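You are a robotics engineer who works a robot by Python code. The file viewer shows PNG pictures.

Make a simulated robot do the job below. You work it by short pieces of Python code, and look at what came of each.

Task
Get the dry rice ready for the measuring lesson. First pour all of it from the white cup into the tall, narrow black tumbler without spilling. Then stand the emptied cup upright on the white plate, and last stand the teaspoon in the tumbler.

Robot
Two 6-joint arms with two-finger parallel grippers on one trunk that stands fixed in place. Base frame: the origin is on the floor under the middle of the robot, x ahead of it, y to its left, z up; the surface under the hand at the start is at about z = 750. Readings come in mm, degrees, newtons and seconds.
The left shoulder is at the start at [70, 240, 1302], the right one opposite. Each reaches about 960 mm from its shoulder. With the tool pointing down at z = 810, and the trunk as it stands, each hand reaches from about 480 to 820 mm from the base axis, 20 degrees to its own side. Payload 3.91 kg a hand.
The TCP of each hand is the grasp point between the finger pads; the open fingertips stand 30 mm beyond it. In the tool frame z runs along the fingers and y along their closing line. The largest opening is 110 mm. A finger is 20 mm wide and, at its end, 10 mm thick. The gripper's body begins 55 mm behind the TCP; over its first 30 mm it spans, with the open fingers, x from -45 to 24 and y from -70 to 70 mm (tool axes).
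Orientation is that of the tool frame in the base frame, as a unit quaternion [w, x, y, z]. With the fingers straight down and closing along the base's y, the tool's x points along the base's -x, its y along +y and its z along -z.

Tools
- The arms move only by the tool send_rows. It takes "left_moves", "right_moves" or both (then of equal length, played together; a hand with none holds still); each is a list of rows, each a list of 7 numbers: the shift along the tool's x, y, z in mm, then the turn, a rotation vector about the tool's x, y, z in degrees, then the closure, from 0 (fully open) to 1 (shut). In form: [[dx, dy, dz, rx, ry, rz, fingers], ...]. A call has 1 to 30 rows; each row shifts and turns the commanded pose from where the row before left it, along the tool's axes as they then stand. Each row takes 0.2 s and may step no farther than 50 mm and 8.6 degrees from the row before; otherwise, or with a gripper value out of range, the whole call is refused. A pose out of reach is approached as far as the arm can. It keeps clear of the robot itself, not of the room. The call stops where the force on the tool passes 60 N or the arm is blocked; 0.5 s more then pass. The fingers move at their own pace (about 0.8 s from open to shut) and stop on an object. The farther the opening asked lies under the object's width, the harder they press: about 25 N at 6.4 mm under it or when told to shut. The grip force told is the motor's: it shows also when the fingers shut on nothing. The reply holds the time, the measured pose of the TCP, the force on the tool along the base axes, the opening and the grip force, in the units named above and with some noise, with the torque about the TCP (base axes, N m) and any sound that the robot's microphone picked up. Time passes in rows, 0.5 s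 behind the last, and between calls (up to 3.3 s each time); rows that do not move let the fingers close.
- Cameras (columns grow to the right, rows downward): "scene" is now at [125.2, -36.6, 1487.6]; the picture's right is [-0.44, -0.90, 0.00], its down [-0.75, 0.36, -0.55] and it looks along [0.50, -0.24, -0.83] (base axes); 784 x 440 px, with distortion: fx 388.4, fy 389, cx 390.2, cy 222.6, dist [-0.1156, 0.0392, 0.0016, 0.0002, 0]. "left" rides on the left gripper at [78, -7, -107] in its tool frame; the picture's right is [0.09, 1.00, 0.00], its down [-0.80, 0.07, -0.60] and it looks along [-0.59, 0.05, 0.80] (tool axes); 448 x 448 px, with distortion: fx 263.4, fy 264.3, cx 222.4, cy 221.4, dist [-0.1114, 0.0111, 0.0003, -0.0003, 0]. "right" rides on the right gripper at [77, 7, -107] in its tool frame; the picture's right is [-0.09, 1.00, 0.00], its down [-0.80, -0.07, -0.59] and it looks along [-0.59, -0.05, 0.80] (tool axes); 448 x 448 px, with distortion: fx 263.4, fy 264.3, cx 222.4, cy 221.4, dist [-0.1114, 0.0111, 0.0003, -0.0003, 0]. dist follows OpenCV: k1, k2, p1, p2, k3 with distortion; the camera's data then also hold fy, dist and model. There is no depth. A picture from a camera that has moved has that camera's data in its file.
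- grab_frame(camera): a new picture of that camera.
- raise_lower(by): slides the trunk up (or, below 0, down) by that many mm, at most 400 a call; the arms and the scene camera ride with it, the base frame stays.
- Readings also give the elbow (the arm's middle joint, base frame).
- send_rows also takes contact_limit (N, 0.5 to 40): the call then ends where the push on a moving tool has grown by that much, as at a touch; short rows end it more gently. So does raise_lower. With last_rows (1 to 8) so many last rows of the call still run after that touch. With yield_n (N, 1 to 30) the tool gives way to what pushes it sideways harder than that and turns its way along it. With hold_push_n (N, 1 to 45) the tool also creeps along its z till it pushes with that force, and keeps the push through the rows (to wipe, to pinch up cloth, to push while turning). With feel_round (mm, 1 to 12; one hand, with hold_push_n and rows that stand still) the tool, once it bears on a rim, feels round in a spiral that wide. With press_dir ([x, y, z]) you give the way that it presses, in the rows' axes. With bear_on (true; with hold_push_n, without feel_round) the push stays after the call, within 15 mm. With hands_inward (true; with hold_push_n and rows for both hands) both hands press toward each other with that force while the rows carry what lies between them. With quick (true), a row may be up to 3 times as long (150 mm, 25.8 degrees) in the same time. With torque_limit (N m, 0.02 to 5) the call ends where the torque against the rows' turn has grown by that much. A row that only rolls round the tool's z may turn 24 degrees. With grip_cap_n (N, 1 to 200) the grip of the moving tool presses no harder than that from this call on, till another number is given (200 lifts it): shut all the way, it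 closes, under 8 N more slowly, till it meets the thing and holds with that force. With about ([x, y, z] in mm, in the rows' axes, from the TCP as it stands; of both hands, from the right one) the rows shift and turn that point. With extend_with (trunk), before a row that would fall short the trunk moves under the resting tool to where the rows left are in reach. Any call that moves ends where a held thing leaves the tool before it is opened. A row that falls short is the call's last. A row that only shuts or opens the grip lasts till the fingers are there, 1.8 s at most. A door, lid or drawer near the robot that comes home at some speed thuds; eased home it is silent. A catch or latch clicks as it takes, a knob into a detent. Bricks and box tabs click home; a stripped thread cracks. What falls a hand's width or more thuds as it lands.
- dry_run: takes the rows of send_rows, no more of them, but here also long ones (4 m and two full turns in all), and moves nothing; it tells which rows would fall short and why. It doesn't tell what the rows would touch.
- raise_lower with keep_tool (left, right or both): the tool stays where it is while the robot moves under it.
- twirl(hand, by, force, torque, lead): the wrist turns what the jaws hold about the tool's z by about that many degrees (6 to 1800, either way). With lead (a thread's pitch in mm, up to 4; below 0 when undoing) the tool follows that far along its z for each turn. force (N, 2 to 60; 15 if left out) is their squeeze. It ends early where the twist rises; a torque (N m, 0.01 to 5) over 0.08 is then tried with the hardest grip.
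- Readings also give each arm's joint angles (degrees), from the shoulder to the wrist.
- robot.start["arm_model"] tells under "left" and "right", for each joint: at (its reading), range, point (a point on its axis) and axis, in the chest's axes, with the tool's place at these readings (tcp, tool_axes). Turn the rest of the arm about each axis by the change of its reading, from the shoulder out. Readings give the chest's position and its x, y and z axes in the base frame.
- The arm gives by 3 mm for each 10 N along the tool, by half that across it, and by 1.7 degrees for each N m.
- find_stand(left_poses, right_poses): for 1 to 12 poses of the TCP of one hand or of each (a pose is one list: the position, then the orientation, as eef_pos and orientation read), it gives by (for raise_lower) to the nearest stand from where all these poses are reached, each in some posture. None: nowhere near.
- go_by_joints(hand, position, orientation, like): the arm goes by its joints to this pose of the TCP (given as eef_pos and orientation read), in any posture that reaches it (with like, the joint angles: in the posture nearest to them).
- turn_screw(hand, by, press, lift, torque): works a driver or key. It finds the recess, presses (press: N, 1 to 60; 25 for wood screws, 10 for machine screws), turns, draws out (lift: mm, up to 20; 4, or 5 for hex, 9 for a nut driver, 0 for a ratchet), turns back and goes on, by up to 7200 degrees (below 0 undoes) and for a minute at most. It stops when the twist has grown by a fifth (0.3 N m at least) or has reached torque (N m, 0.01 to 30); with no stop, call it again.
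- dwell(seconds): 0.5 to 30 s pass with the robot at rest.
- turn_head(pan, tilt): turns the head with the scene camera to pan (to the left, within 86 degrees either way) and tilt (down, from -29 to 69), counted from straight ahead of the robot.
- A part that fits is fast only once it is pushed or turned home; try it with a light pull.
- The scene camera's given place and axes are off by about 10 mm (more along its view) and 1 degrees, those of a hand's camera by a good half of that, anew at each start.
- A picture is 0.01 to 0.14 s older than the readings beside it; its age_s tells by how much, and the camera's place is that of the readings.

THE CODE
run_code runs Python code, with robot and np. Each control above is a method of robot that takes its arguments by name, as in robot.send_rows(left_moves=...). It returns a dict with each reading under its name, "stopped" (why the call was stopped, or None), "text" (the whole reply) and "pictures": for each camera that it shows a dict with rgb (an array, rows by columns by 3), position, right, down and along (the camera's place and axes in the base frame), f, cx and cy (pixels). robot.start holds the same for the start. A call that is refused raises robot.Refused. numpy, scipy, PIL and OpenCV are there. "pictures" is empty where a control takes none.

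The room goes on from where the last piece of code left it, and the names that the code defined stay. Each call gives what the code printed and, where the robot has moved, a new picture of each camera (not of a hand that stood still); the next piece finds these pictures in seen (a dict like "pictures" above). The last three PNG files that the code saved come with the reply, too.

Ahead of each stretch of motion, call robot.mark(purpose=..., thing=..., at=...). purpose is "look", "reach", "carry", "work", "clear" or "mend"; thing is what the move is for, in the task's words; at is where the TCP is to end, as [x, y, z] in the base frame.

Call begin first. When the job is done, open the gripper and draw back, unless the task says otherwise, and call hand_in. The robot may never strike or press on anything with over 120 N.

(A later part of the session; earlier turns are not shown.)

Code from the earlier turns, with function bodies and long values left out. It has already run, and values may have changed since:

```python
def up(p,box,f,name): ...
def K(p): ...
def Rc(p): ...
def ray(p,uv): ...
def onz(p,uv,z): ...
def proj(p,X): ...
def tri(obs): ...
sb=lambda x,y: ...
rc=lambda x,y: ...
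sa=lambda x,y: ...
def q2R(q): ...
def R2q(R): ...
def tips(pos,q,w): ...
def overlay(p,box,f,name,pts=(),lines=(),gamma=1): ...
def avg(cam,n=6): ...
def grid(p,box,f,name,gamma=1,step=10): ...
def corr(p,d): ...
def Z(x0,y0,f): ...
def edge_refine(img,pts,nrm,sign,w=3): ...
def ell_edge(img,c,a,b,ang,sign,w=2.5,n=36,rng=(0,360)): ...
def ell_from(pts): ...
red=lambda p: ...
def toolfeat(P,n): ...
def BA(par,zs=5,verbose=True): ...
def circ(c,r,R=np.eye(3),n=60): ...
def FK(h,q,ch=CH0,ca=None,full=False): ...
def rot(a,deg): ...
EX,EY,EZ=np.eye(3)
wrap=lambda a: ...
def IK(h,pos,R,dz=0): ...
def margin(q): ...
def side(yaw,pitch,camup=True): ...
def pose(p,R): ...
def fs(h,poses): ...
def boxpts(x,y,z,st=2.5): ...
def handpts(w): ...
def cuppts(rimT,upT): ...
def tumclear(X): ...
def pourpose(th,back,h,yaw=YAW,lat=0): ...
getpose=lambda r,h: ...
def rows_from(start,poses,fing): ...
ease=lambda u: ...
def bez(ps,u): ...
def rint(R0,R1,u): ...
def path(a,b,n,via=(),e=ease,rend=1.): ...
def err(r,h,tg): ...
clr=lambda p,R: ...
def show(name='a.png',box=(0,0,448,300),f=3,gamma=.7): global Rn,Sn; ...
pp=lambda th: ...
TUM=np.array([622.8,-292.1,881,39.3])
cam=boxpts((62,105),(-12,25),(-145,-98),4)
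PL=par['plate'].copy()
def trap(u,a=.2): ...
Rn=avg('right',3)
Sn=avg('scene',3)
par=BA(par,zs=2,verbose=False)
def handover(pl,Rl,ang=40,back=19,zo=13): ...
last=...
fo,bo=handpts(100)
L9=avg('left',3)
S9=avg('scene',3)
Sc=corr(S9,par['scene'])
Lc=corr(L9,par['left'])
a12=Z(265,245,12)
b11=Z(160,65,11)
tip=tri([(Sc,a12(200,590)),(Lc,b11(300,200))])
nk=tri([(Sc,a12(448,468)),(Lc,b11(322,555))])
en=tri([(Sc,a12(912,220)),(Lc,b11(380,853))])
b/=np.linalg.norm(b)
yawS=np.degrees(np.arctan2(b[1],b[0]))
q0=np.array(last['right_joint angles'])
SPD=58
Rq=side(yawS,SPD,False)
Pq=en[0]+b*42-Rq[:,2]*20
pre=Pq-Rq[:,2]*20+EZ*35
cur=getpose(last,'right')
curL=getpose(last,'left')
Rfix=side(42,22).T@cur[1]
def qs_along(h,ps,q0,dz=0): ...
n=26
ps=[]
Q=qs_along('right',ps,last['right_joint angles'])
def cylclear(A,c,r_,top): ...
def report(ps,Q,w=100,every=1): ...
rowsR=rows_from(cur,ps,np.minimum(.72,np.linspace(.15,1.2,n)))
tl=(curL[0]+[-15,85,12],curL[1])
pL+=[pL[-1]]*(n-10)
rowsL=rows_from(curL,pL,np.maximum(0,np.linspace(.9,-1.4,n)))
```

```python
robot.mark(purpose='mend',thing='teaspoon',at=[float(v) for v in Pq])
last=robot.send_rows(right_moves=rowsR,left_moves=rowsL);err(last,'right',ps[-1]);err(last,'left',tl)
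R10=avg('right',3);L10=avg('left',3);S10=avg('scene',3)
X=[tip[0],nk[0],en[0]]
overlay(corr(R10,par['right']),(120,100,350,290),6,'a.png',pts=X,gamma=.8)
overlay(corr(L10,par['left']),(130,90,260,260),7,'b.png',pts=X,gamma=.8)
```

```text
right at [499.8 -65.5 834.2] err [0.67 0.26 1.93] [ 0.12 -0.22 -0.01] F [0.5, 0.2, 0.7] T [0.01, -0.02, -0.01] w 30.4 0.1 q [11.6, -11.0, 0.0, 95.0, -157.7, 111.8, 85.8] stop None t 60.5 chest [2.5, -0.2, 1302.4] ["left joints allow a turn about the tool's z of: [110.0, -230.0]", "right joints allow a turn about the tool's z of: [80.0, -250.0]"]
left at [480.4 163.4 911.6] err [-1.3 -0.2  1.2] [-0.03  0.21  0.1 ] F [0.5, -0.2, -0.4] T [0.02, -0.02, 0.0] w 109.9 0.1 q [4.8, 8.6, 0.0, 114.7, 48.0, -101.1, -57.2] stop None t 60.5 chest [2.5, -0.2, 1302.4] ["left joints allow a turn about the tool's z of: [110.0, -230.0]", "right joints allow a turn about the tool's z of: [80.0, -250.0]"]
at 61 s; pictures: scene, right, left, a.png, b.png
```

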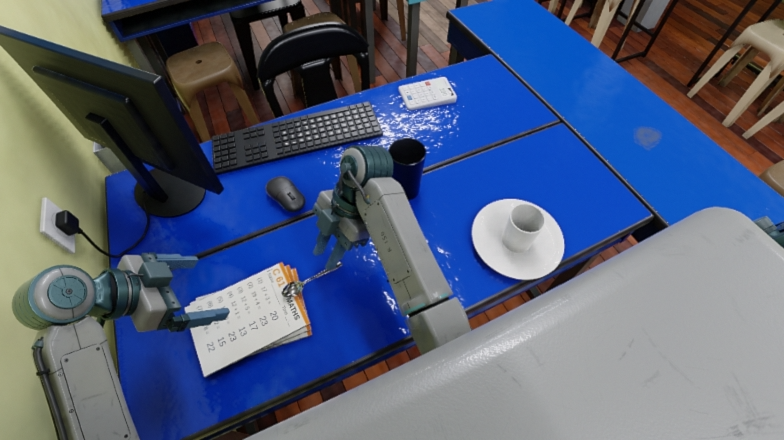

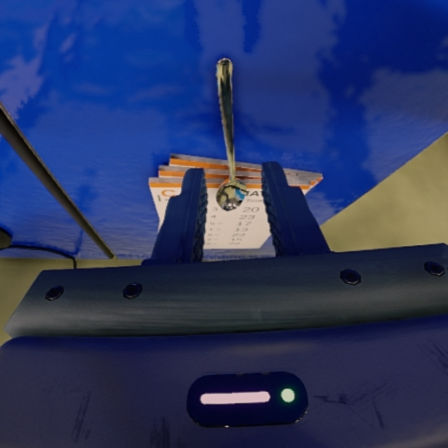

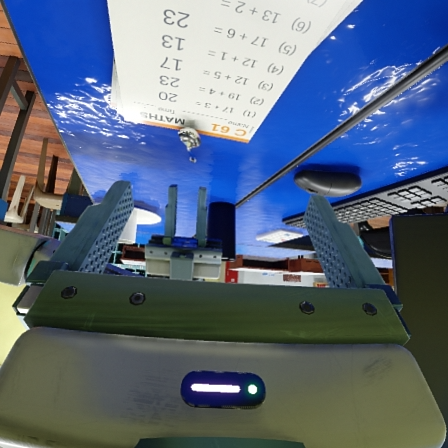

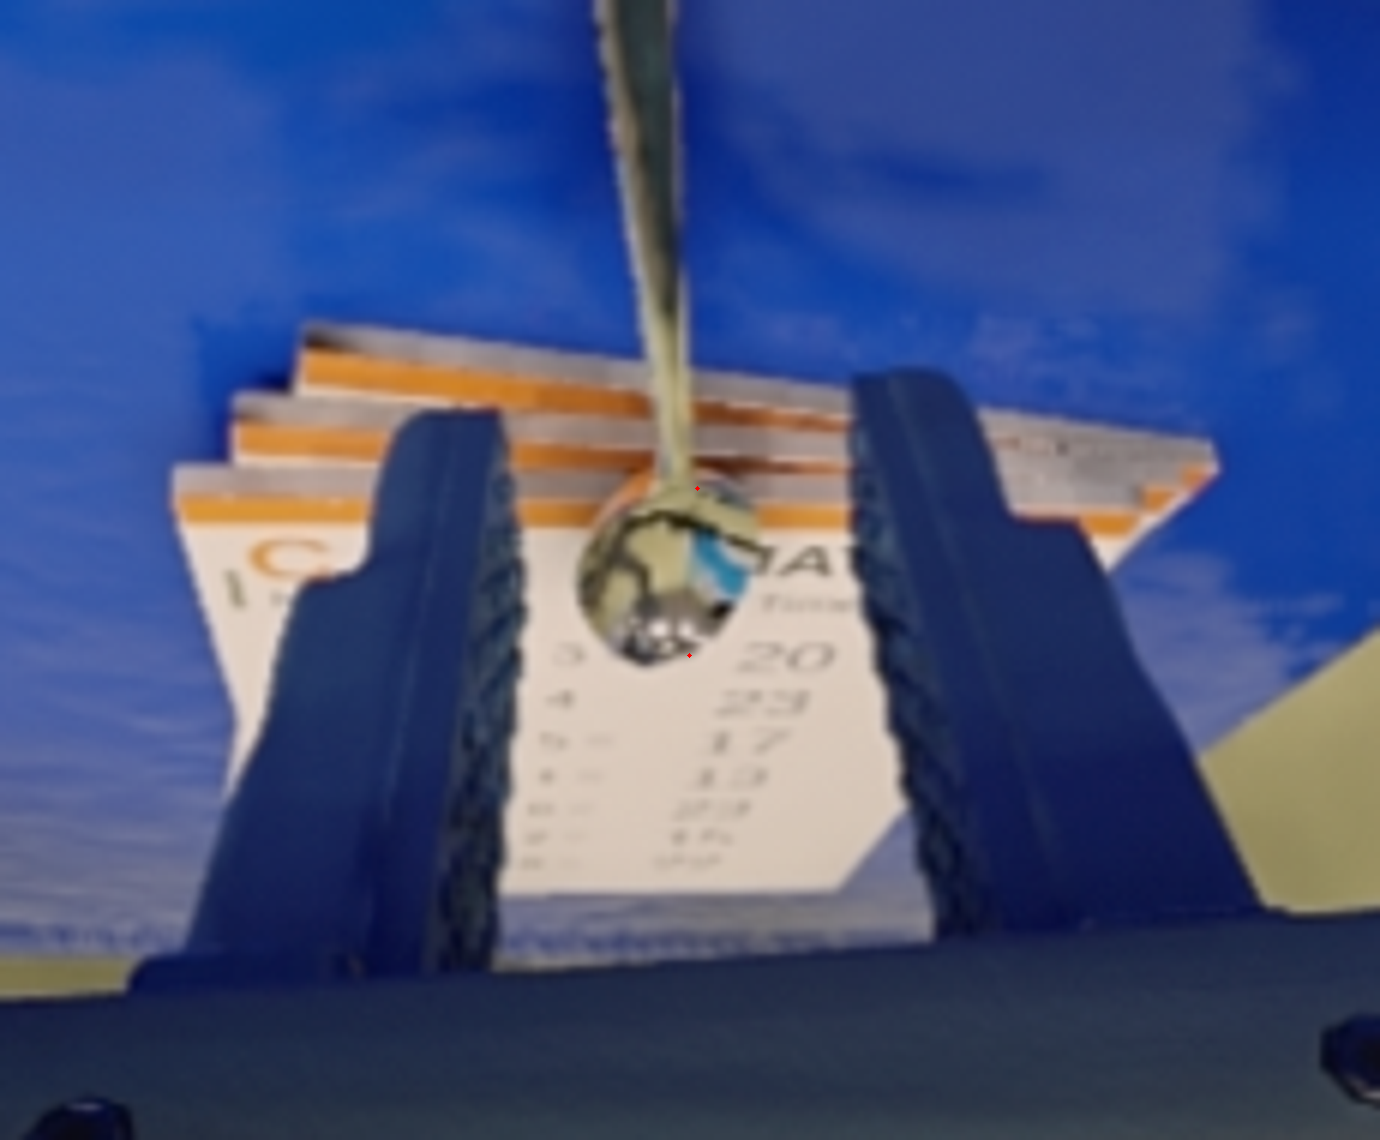

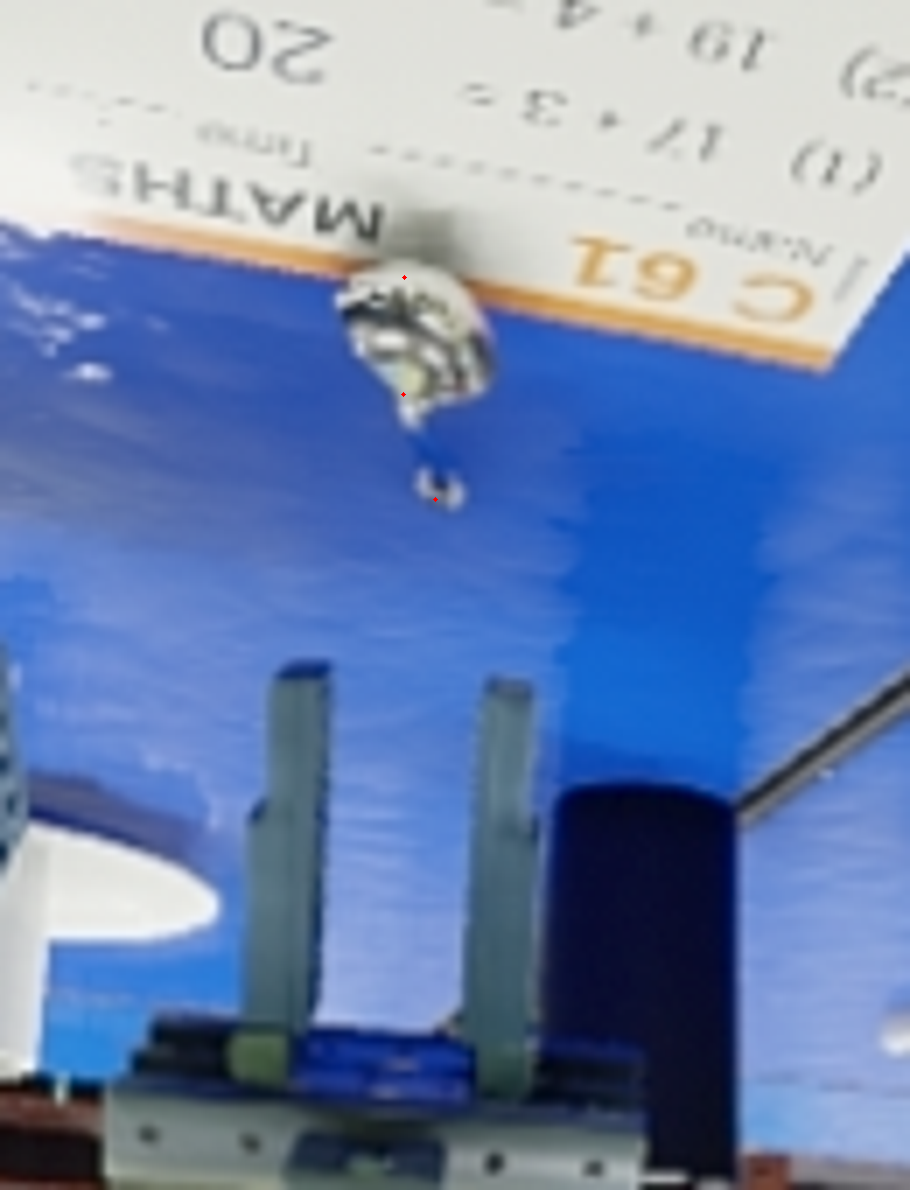

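```python
Rc_=corr(R10,par['right']);a6=Z(120,100,6)
print('check pap',proj(Rc_,[par['pap1'],par['pap3'],par['papC']]),a6(178,520),a6(298,382),a6(1130,535))
overlay(Rc_,(180,45,270,215),7,'a.png',pts=[en[0]],gamma=.8)
hs=np.array([a12(*v) for v in[(912,220),(830,262),(740,310),(650,360),(560,404),(480,442)]])
hr=np.array([(224.5,58.5),a6(636,5),a6(650,150),a6(664,300),a6(674,420),a6(677,480)])
cand=np.concatenate([np.linspace(hr[i],hr[i+1],60) for i in range(5)])
HP=[]
for uv in hs:
    X,e=min((tri([(Sc,uv),(Rc_,c_)]) for c_ in cand),key=lambda t_:t_[1][0]);HP.append(X);print(X,round(e[0],2),np.linalg.norm(X-HP[0]).round())
HP=np.array(HP)
```

```text
check pap [[150.32 184.25]
 [173.13 159.77]
 [311.57 184.38]] (149.16666666666666, 186.16666666666669) (169.16666666666666, 163.16666666666666) (307.83333333333337, 188.66666666666669)
[504.99 -84.31 750.71] 0.46 0.0
[502.24 -68.58 752.25] 0.02 16.0
[498.27 -51.   756.16] 0.03 34.0
[493.67 -33.69 760.5 ] 0.01 53.0
[489.25 -17.12 766.67] 0.02 71.0
[485.55  -2.78 772.21] 0.0 87.0
at 61 s; pictures: a.png
```

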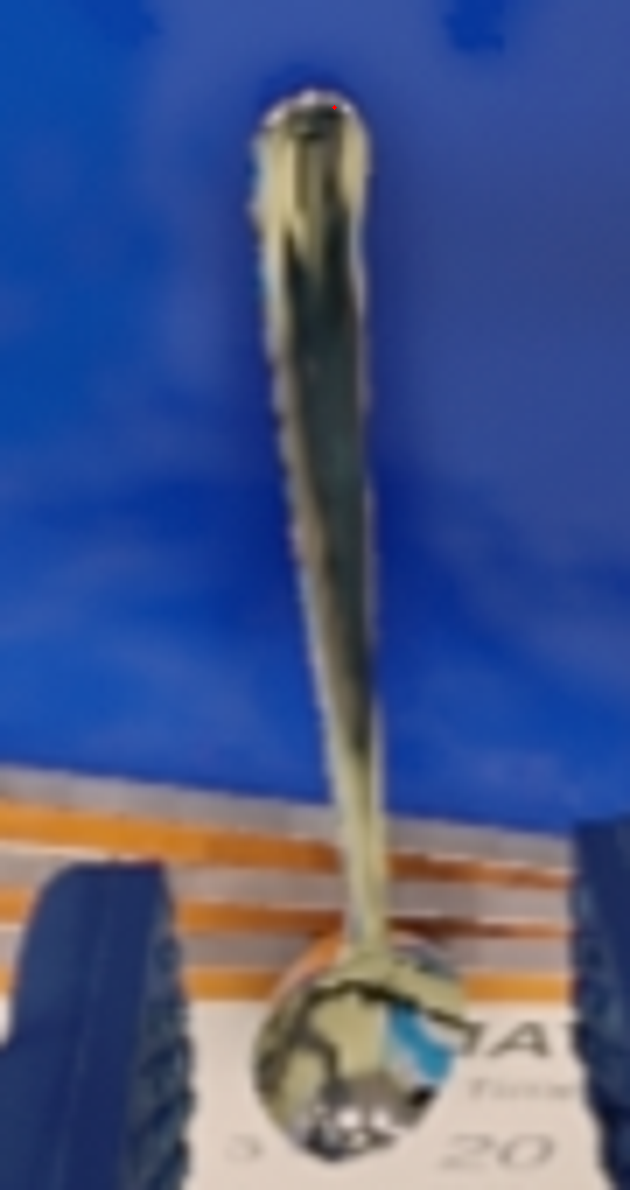

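```python
SPD=47;Rq=side(104,SPD,False);Gp=np.array([492.9,-37.5,764.5])
zt=750.6+30*np.sin(np.radians(SPD))+10*np.cos(np.radians(SPD));zc_=(zt-Gp[2])/np.sin(np.radians(SPD));Pq=Gp-Rq[:,2]*zc_;print(Pq,zc_)
cur=getpose(last,'right');ps=path(cur,(Pq,Rq),11,e=lambda u:1-(1-u)**1.3,rend=.7)
report(ps,qs_along('right',ps,last['right_joint angles']),30,2)
rows=rows_from(cur,ps,.8);d=robot.dry_run(right_moves=rows)['text'];print(d)
robot.mark(purpose='mend',thing='teaspoon',at=[float(v) for v in Pq])
last=robot.send_rows(right_moves=rows,contact_limit=3,grip_cap_n=200);err(last,'right',(Pq,Rq))
def look3():
    global Rn,Ln,Sn
    Rn=avg('right',3);Ln=avg('left',3);Sn=avg('scene',3)
    overlay(Rn,(150,90,320,290),6,'a.png',gamma=.7);overlay(Ln,(150,110,230,210),11,'b.png',gamma=.8);overlay(Sn,(265,225,375,315),10,'c.png',gamma=.8)
look3()
```

```text
[496.25 -50.95 779.36] 20.31929915210606
[499. -64. 828.] [  12.  -10.    0.   94. -155.  111.   86.] tum 60 101 cup 216 212 low 797.0
[499. -61. 816.] [  11.   -9.    0.   91. -151.  109.   86.] tum 59 88 cup 212 201 low 786.0
[498. -58. 804.] [  11.   -8.    0.   89. -147.  107.   86.] tum 60 75 cup 211 192 low 775.0
[497. -55. 794.] [  11.   -8.    0.   87. -145.  105.   85.] tum 61 65 cup 212 186 low 765.0
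[497. -53. 785.] [  11.   -8.    0.   85. -145.  104.   84.] tum 63 62 cup 213 185 low 757.0
[496. -51. 779.] [  11.   -8.    0.   84. -145.  103.   84.] tum 64 61 cup 214 185 low 751.0
every row is in reach
right at [494.8 -51.4 778.3] err [-1.45 -0.45 -1.06] [-0.    0.36 -0.07] F [-1.4, 0.9, 1.9] T [0.09, -0.01, 0.03] w 22.3 0.1 q [10.7, -7.8, 0.0, 84.3, -144.7, 102.7, 83.9] stop None t 63.6 chest [2.3, -0.2, 1302.4] ["right joints allow a turn about the tool's z of: [80.0, -250.0]"]
at 64 s; pictures: scene, right, a.png, b.png, c.png
```

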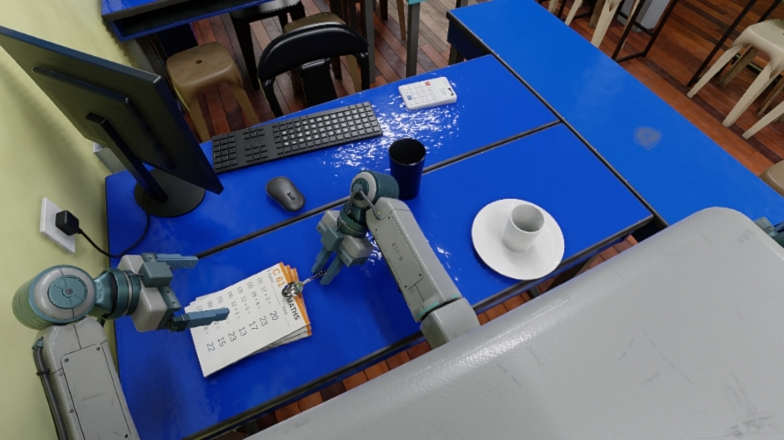

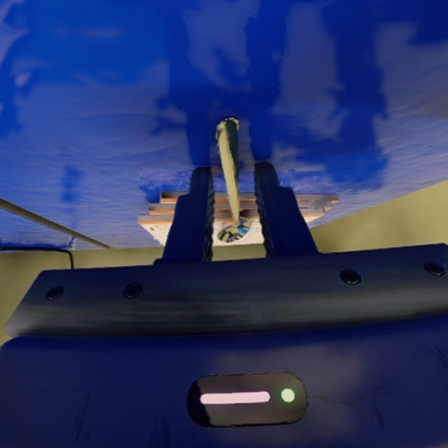

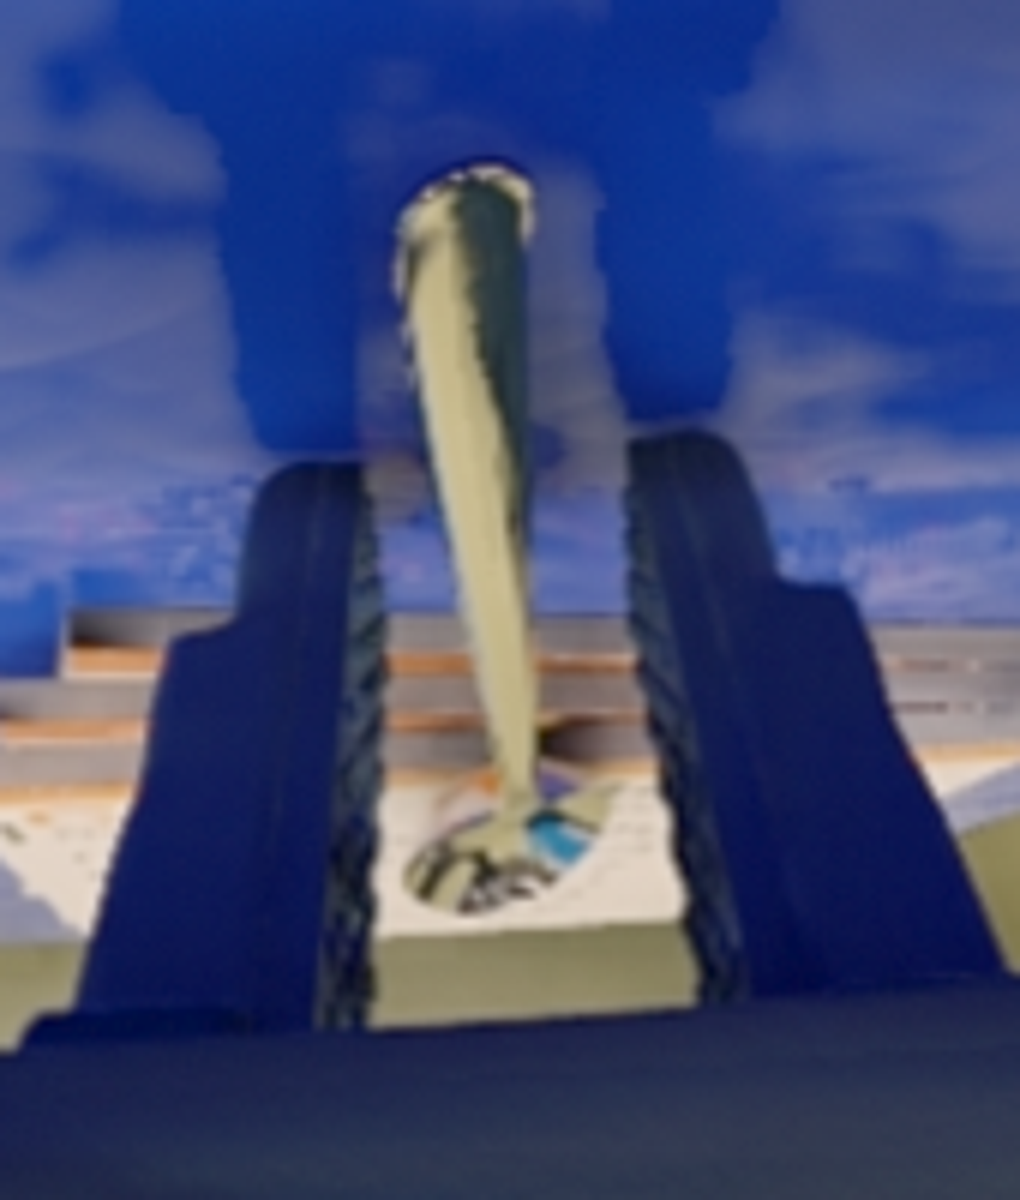

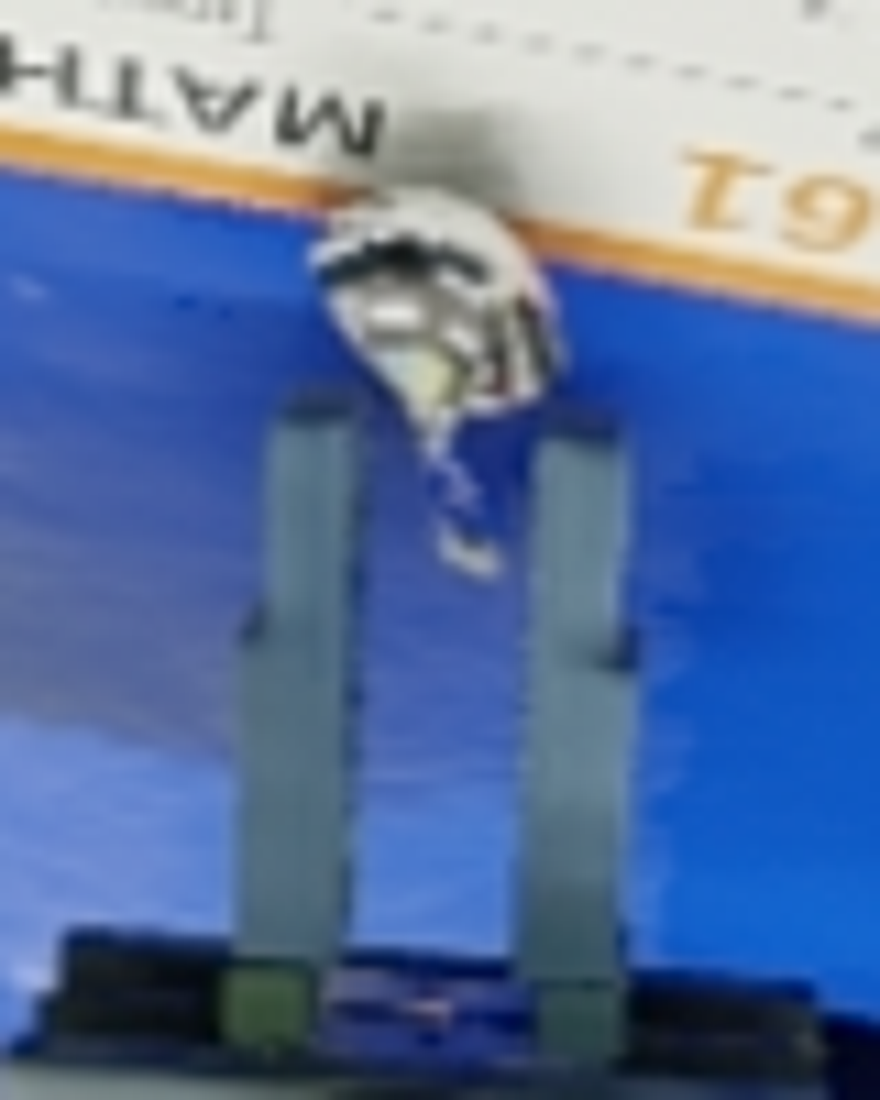

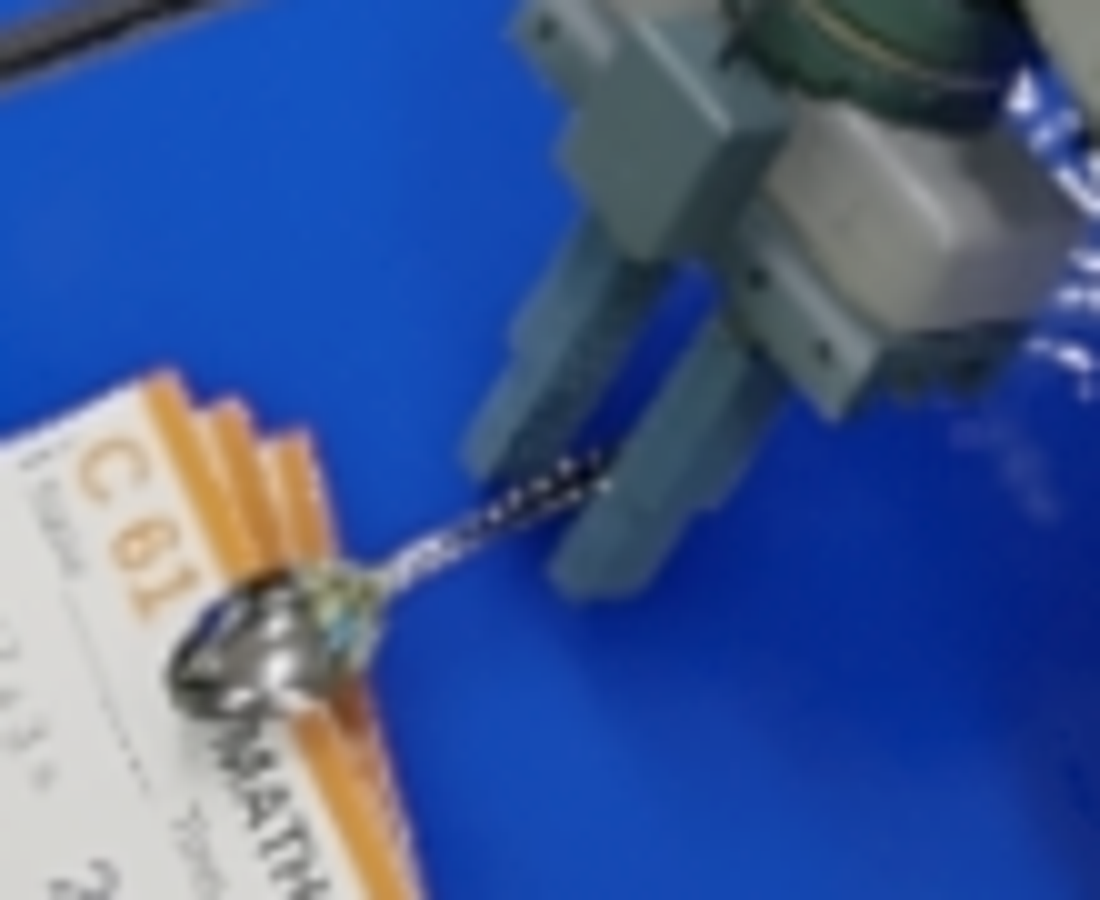

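```python
cur=getpose(last,'right');dv=cur[1].T@(EZ*.6)+[0,-1,0]
last=robot.send_rows(right_moves=[[*map(float,dv),0,0,0,.88],[0,0,0,0,0,0,1]]);err(last,'right',(Pq,Rq))
A0=robot.grab_frame(camera='right')['pictures']['right']
last=robot.dwell(seconds=1.5);err(last,'right',(Pq,Rq))
look3()
im=np.hstack([p['rgb'][90:290,180:290] for p in(A0,Rn)]);overlay({'rgb':im},(0,0,220,200),6,'a.png',gamma=.7)
```

```text
right at [497.5 -51.5 779.3] err [ 1.25 -0.55 -0.06] [-0.    0.36 -0.07] F [0.0, 0.6, 0.3] T [0.01, -0.04, -0.02] w 6.4 25.3 q [10.9, -7.7, 0.0, 84.1, -144.6, 102.7, 83.9] stop None t 64.4 chest [2.5, -0.1, 1302.4] ["right joints allow a turn about the tool's z of: [80.0, -250.0]"]
right at [497.2 -51.6 779.3] err [ 0.95 -0.65 -0.06] [-0.    0.36 -0.07] F [0.1, -0.1, -0.9] T [0.05, -0.01, 0.0] w 6.4 24.6 q [10.8, -7.7, 0.0, 84.1, -144.6, 102.7, 83.9] stop None t 65.9 chest [2.4, -0.2, 1302.4] []
at 66 s; pictures: scene, right, b.png, c.png, a.png
```

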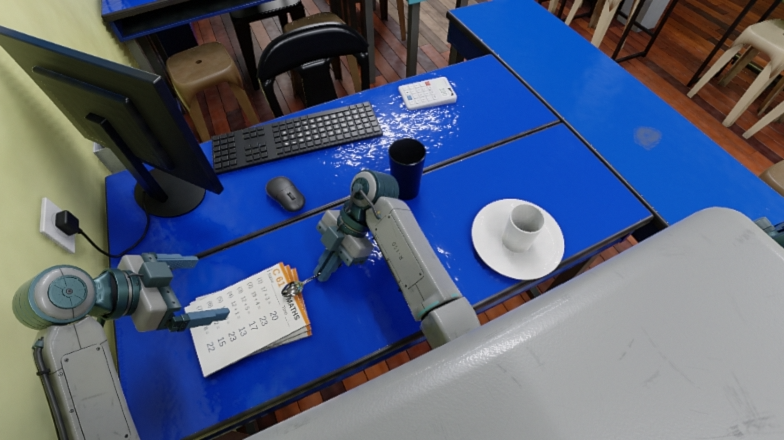

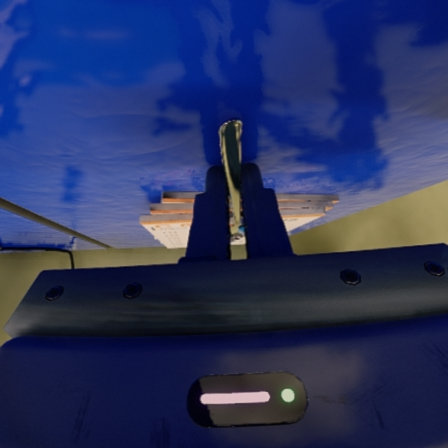

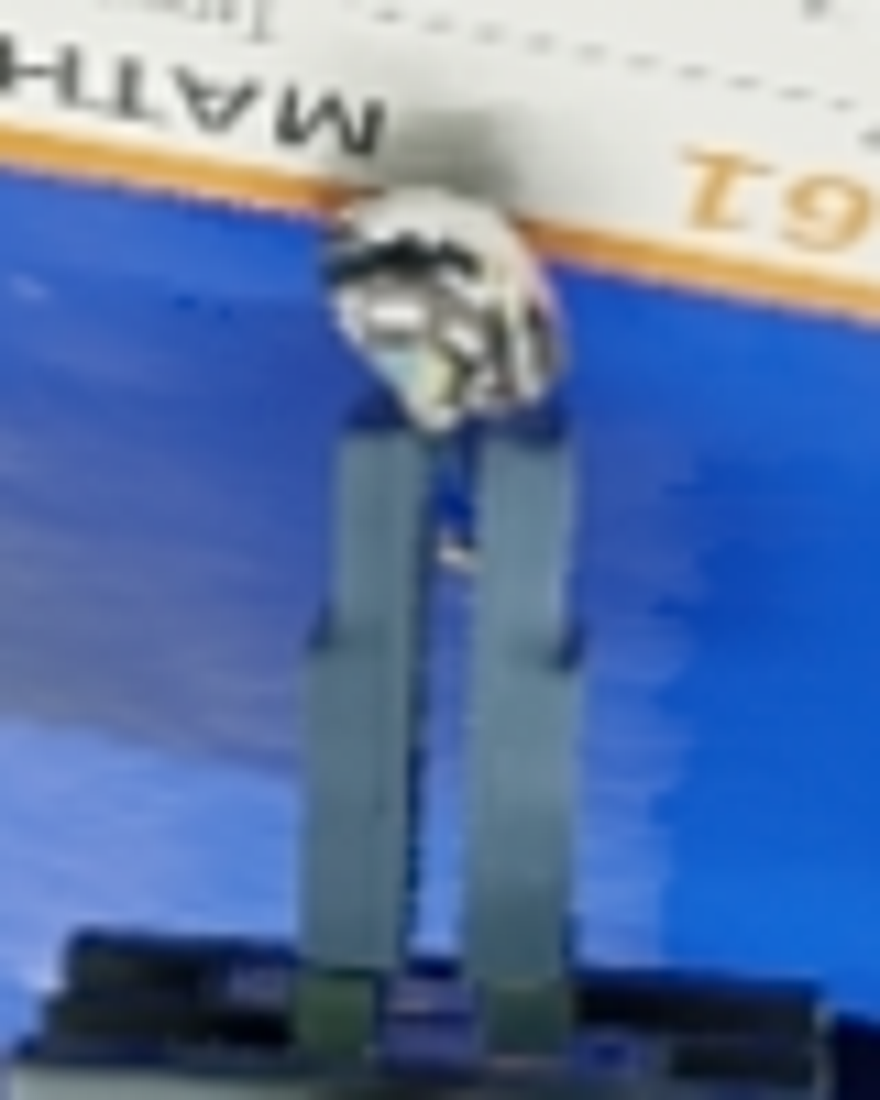

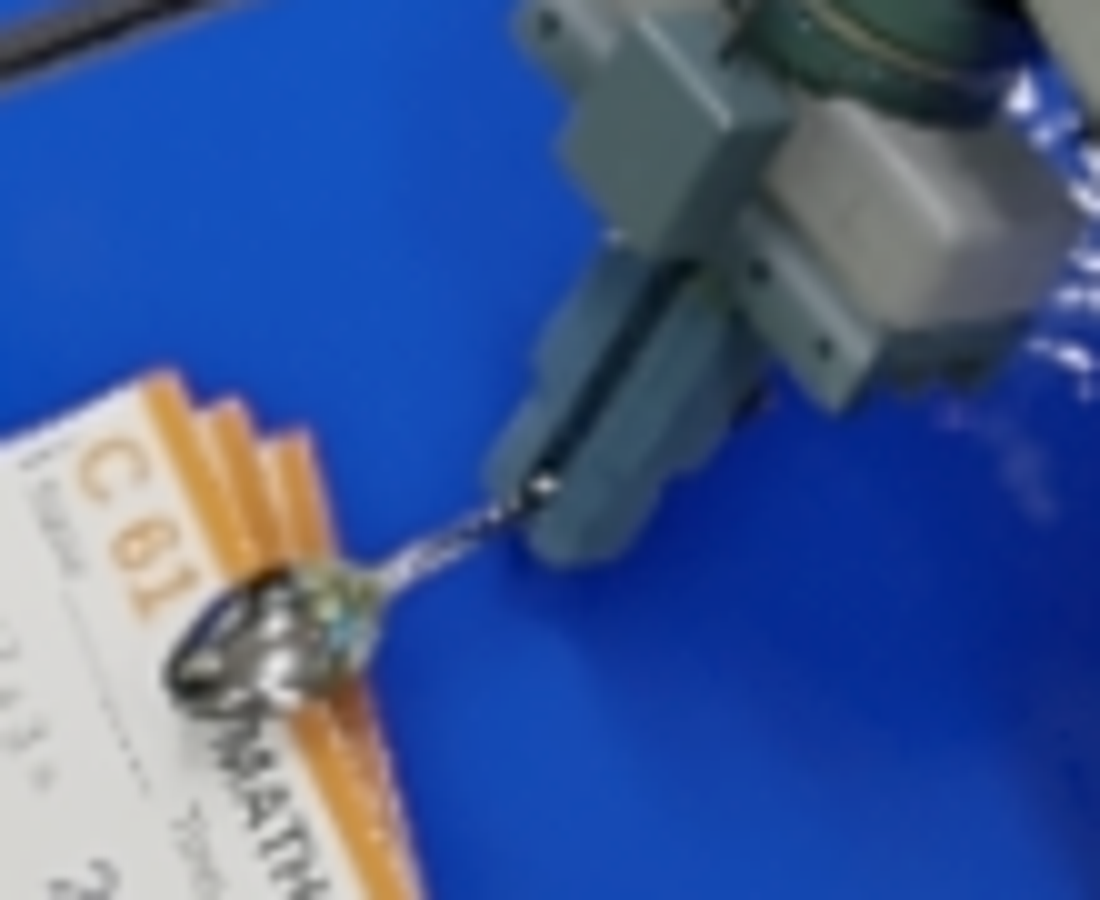

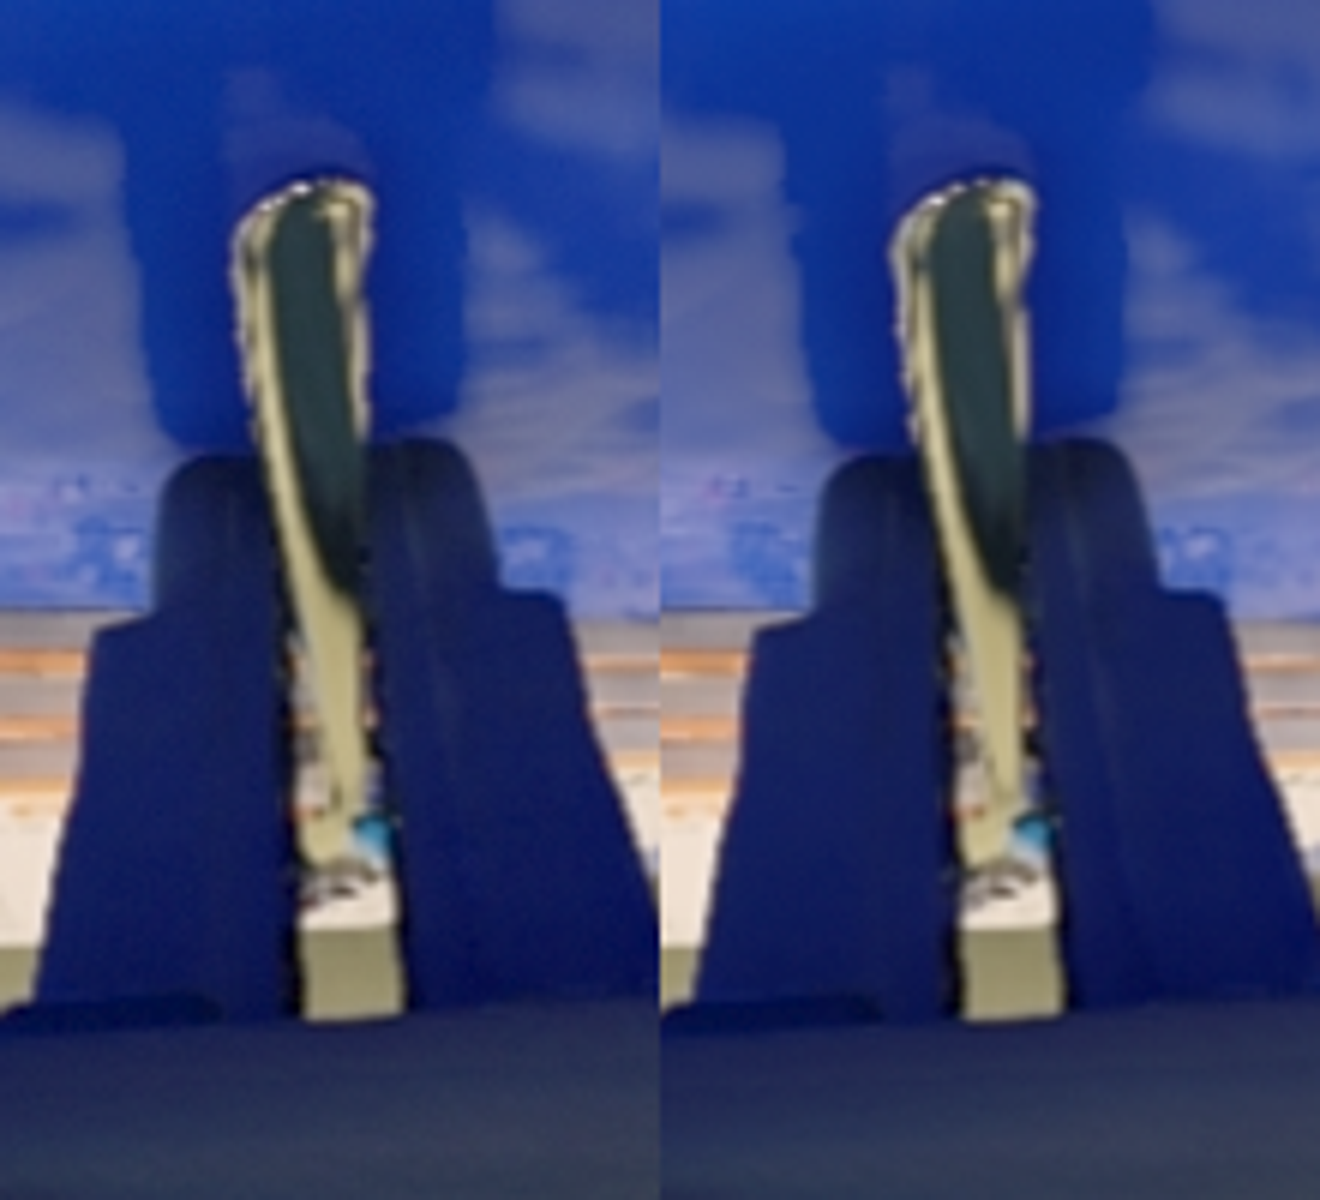

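```python
cur=getpose(last,'right');GS=cur;A1=Rn
SPT={k:cur[1].T@(v-cur[0]) for k,v in(('tip',np.array([474.5,47.5,782])),('neck',np.array([482.3,3.3,776.5])),('end',np.array([504.5,-84.4,752.5])))};print(SPT)
def spoonpose(yaw,pit,tipxyz):
    R=side(yaw,pit);return np.array(tipxyz)-R@SPT['tip'],R
FY=30;ff=np.array([np.cos(np.radians(FY)),np.sin(np.radians(FY)),0])
fin=spoonpose(FY,42,[*(TUM[:2]-ff[:2]*11),788]);print(fin[0])
robot.mark(purpose='carry',thing='teaspoon to the tumbler',at=[float(v) for v in fin[0]])
tg=(cur[0]+[2,-5,40],cur[1]);ps=path(cur,tg,6)
last=robot.send_rows(right_moves=rows_from(cur,ps,1));err(last,'right',tg)
look3()
im=np.hstack([p['rgb'][90:290,180:290] for p in(A1,Rn)]);overlay({'rgb':im},(0,0,220,200),6,'a.png',gamma=.7)
```

```text
{'tip': array([-76.09,  -1.82,  67.46]), 'neck': array([-39.62,   1.22,  40.9 ]), 'end': array([42.84,  0.65, -3.37])}
[ 614.86 -298.78  889.68]
right at [497.9 -54.3 817.5] err [-1.3  2.3 -1.8] [0. 0. 0.] F [0.7, 0.5, -0.5] T [0.0, 0.01, -0.03] w 6.4 25.4 q [11.5, -7.8, 0.0, 89.5, -143.7, 107.6, 87.7] stop None t 67.4 chest [2.5, -0.2, 1302.4] ["right joints allow a turn about the tool's z of: [80.0, -260.0]"]
at 67 s; pictures: scene, right, b.png, c.png, a.png
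```

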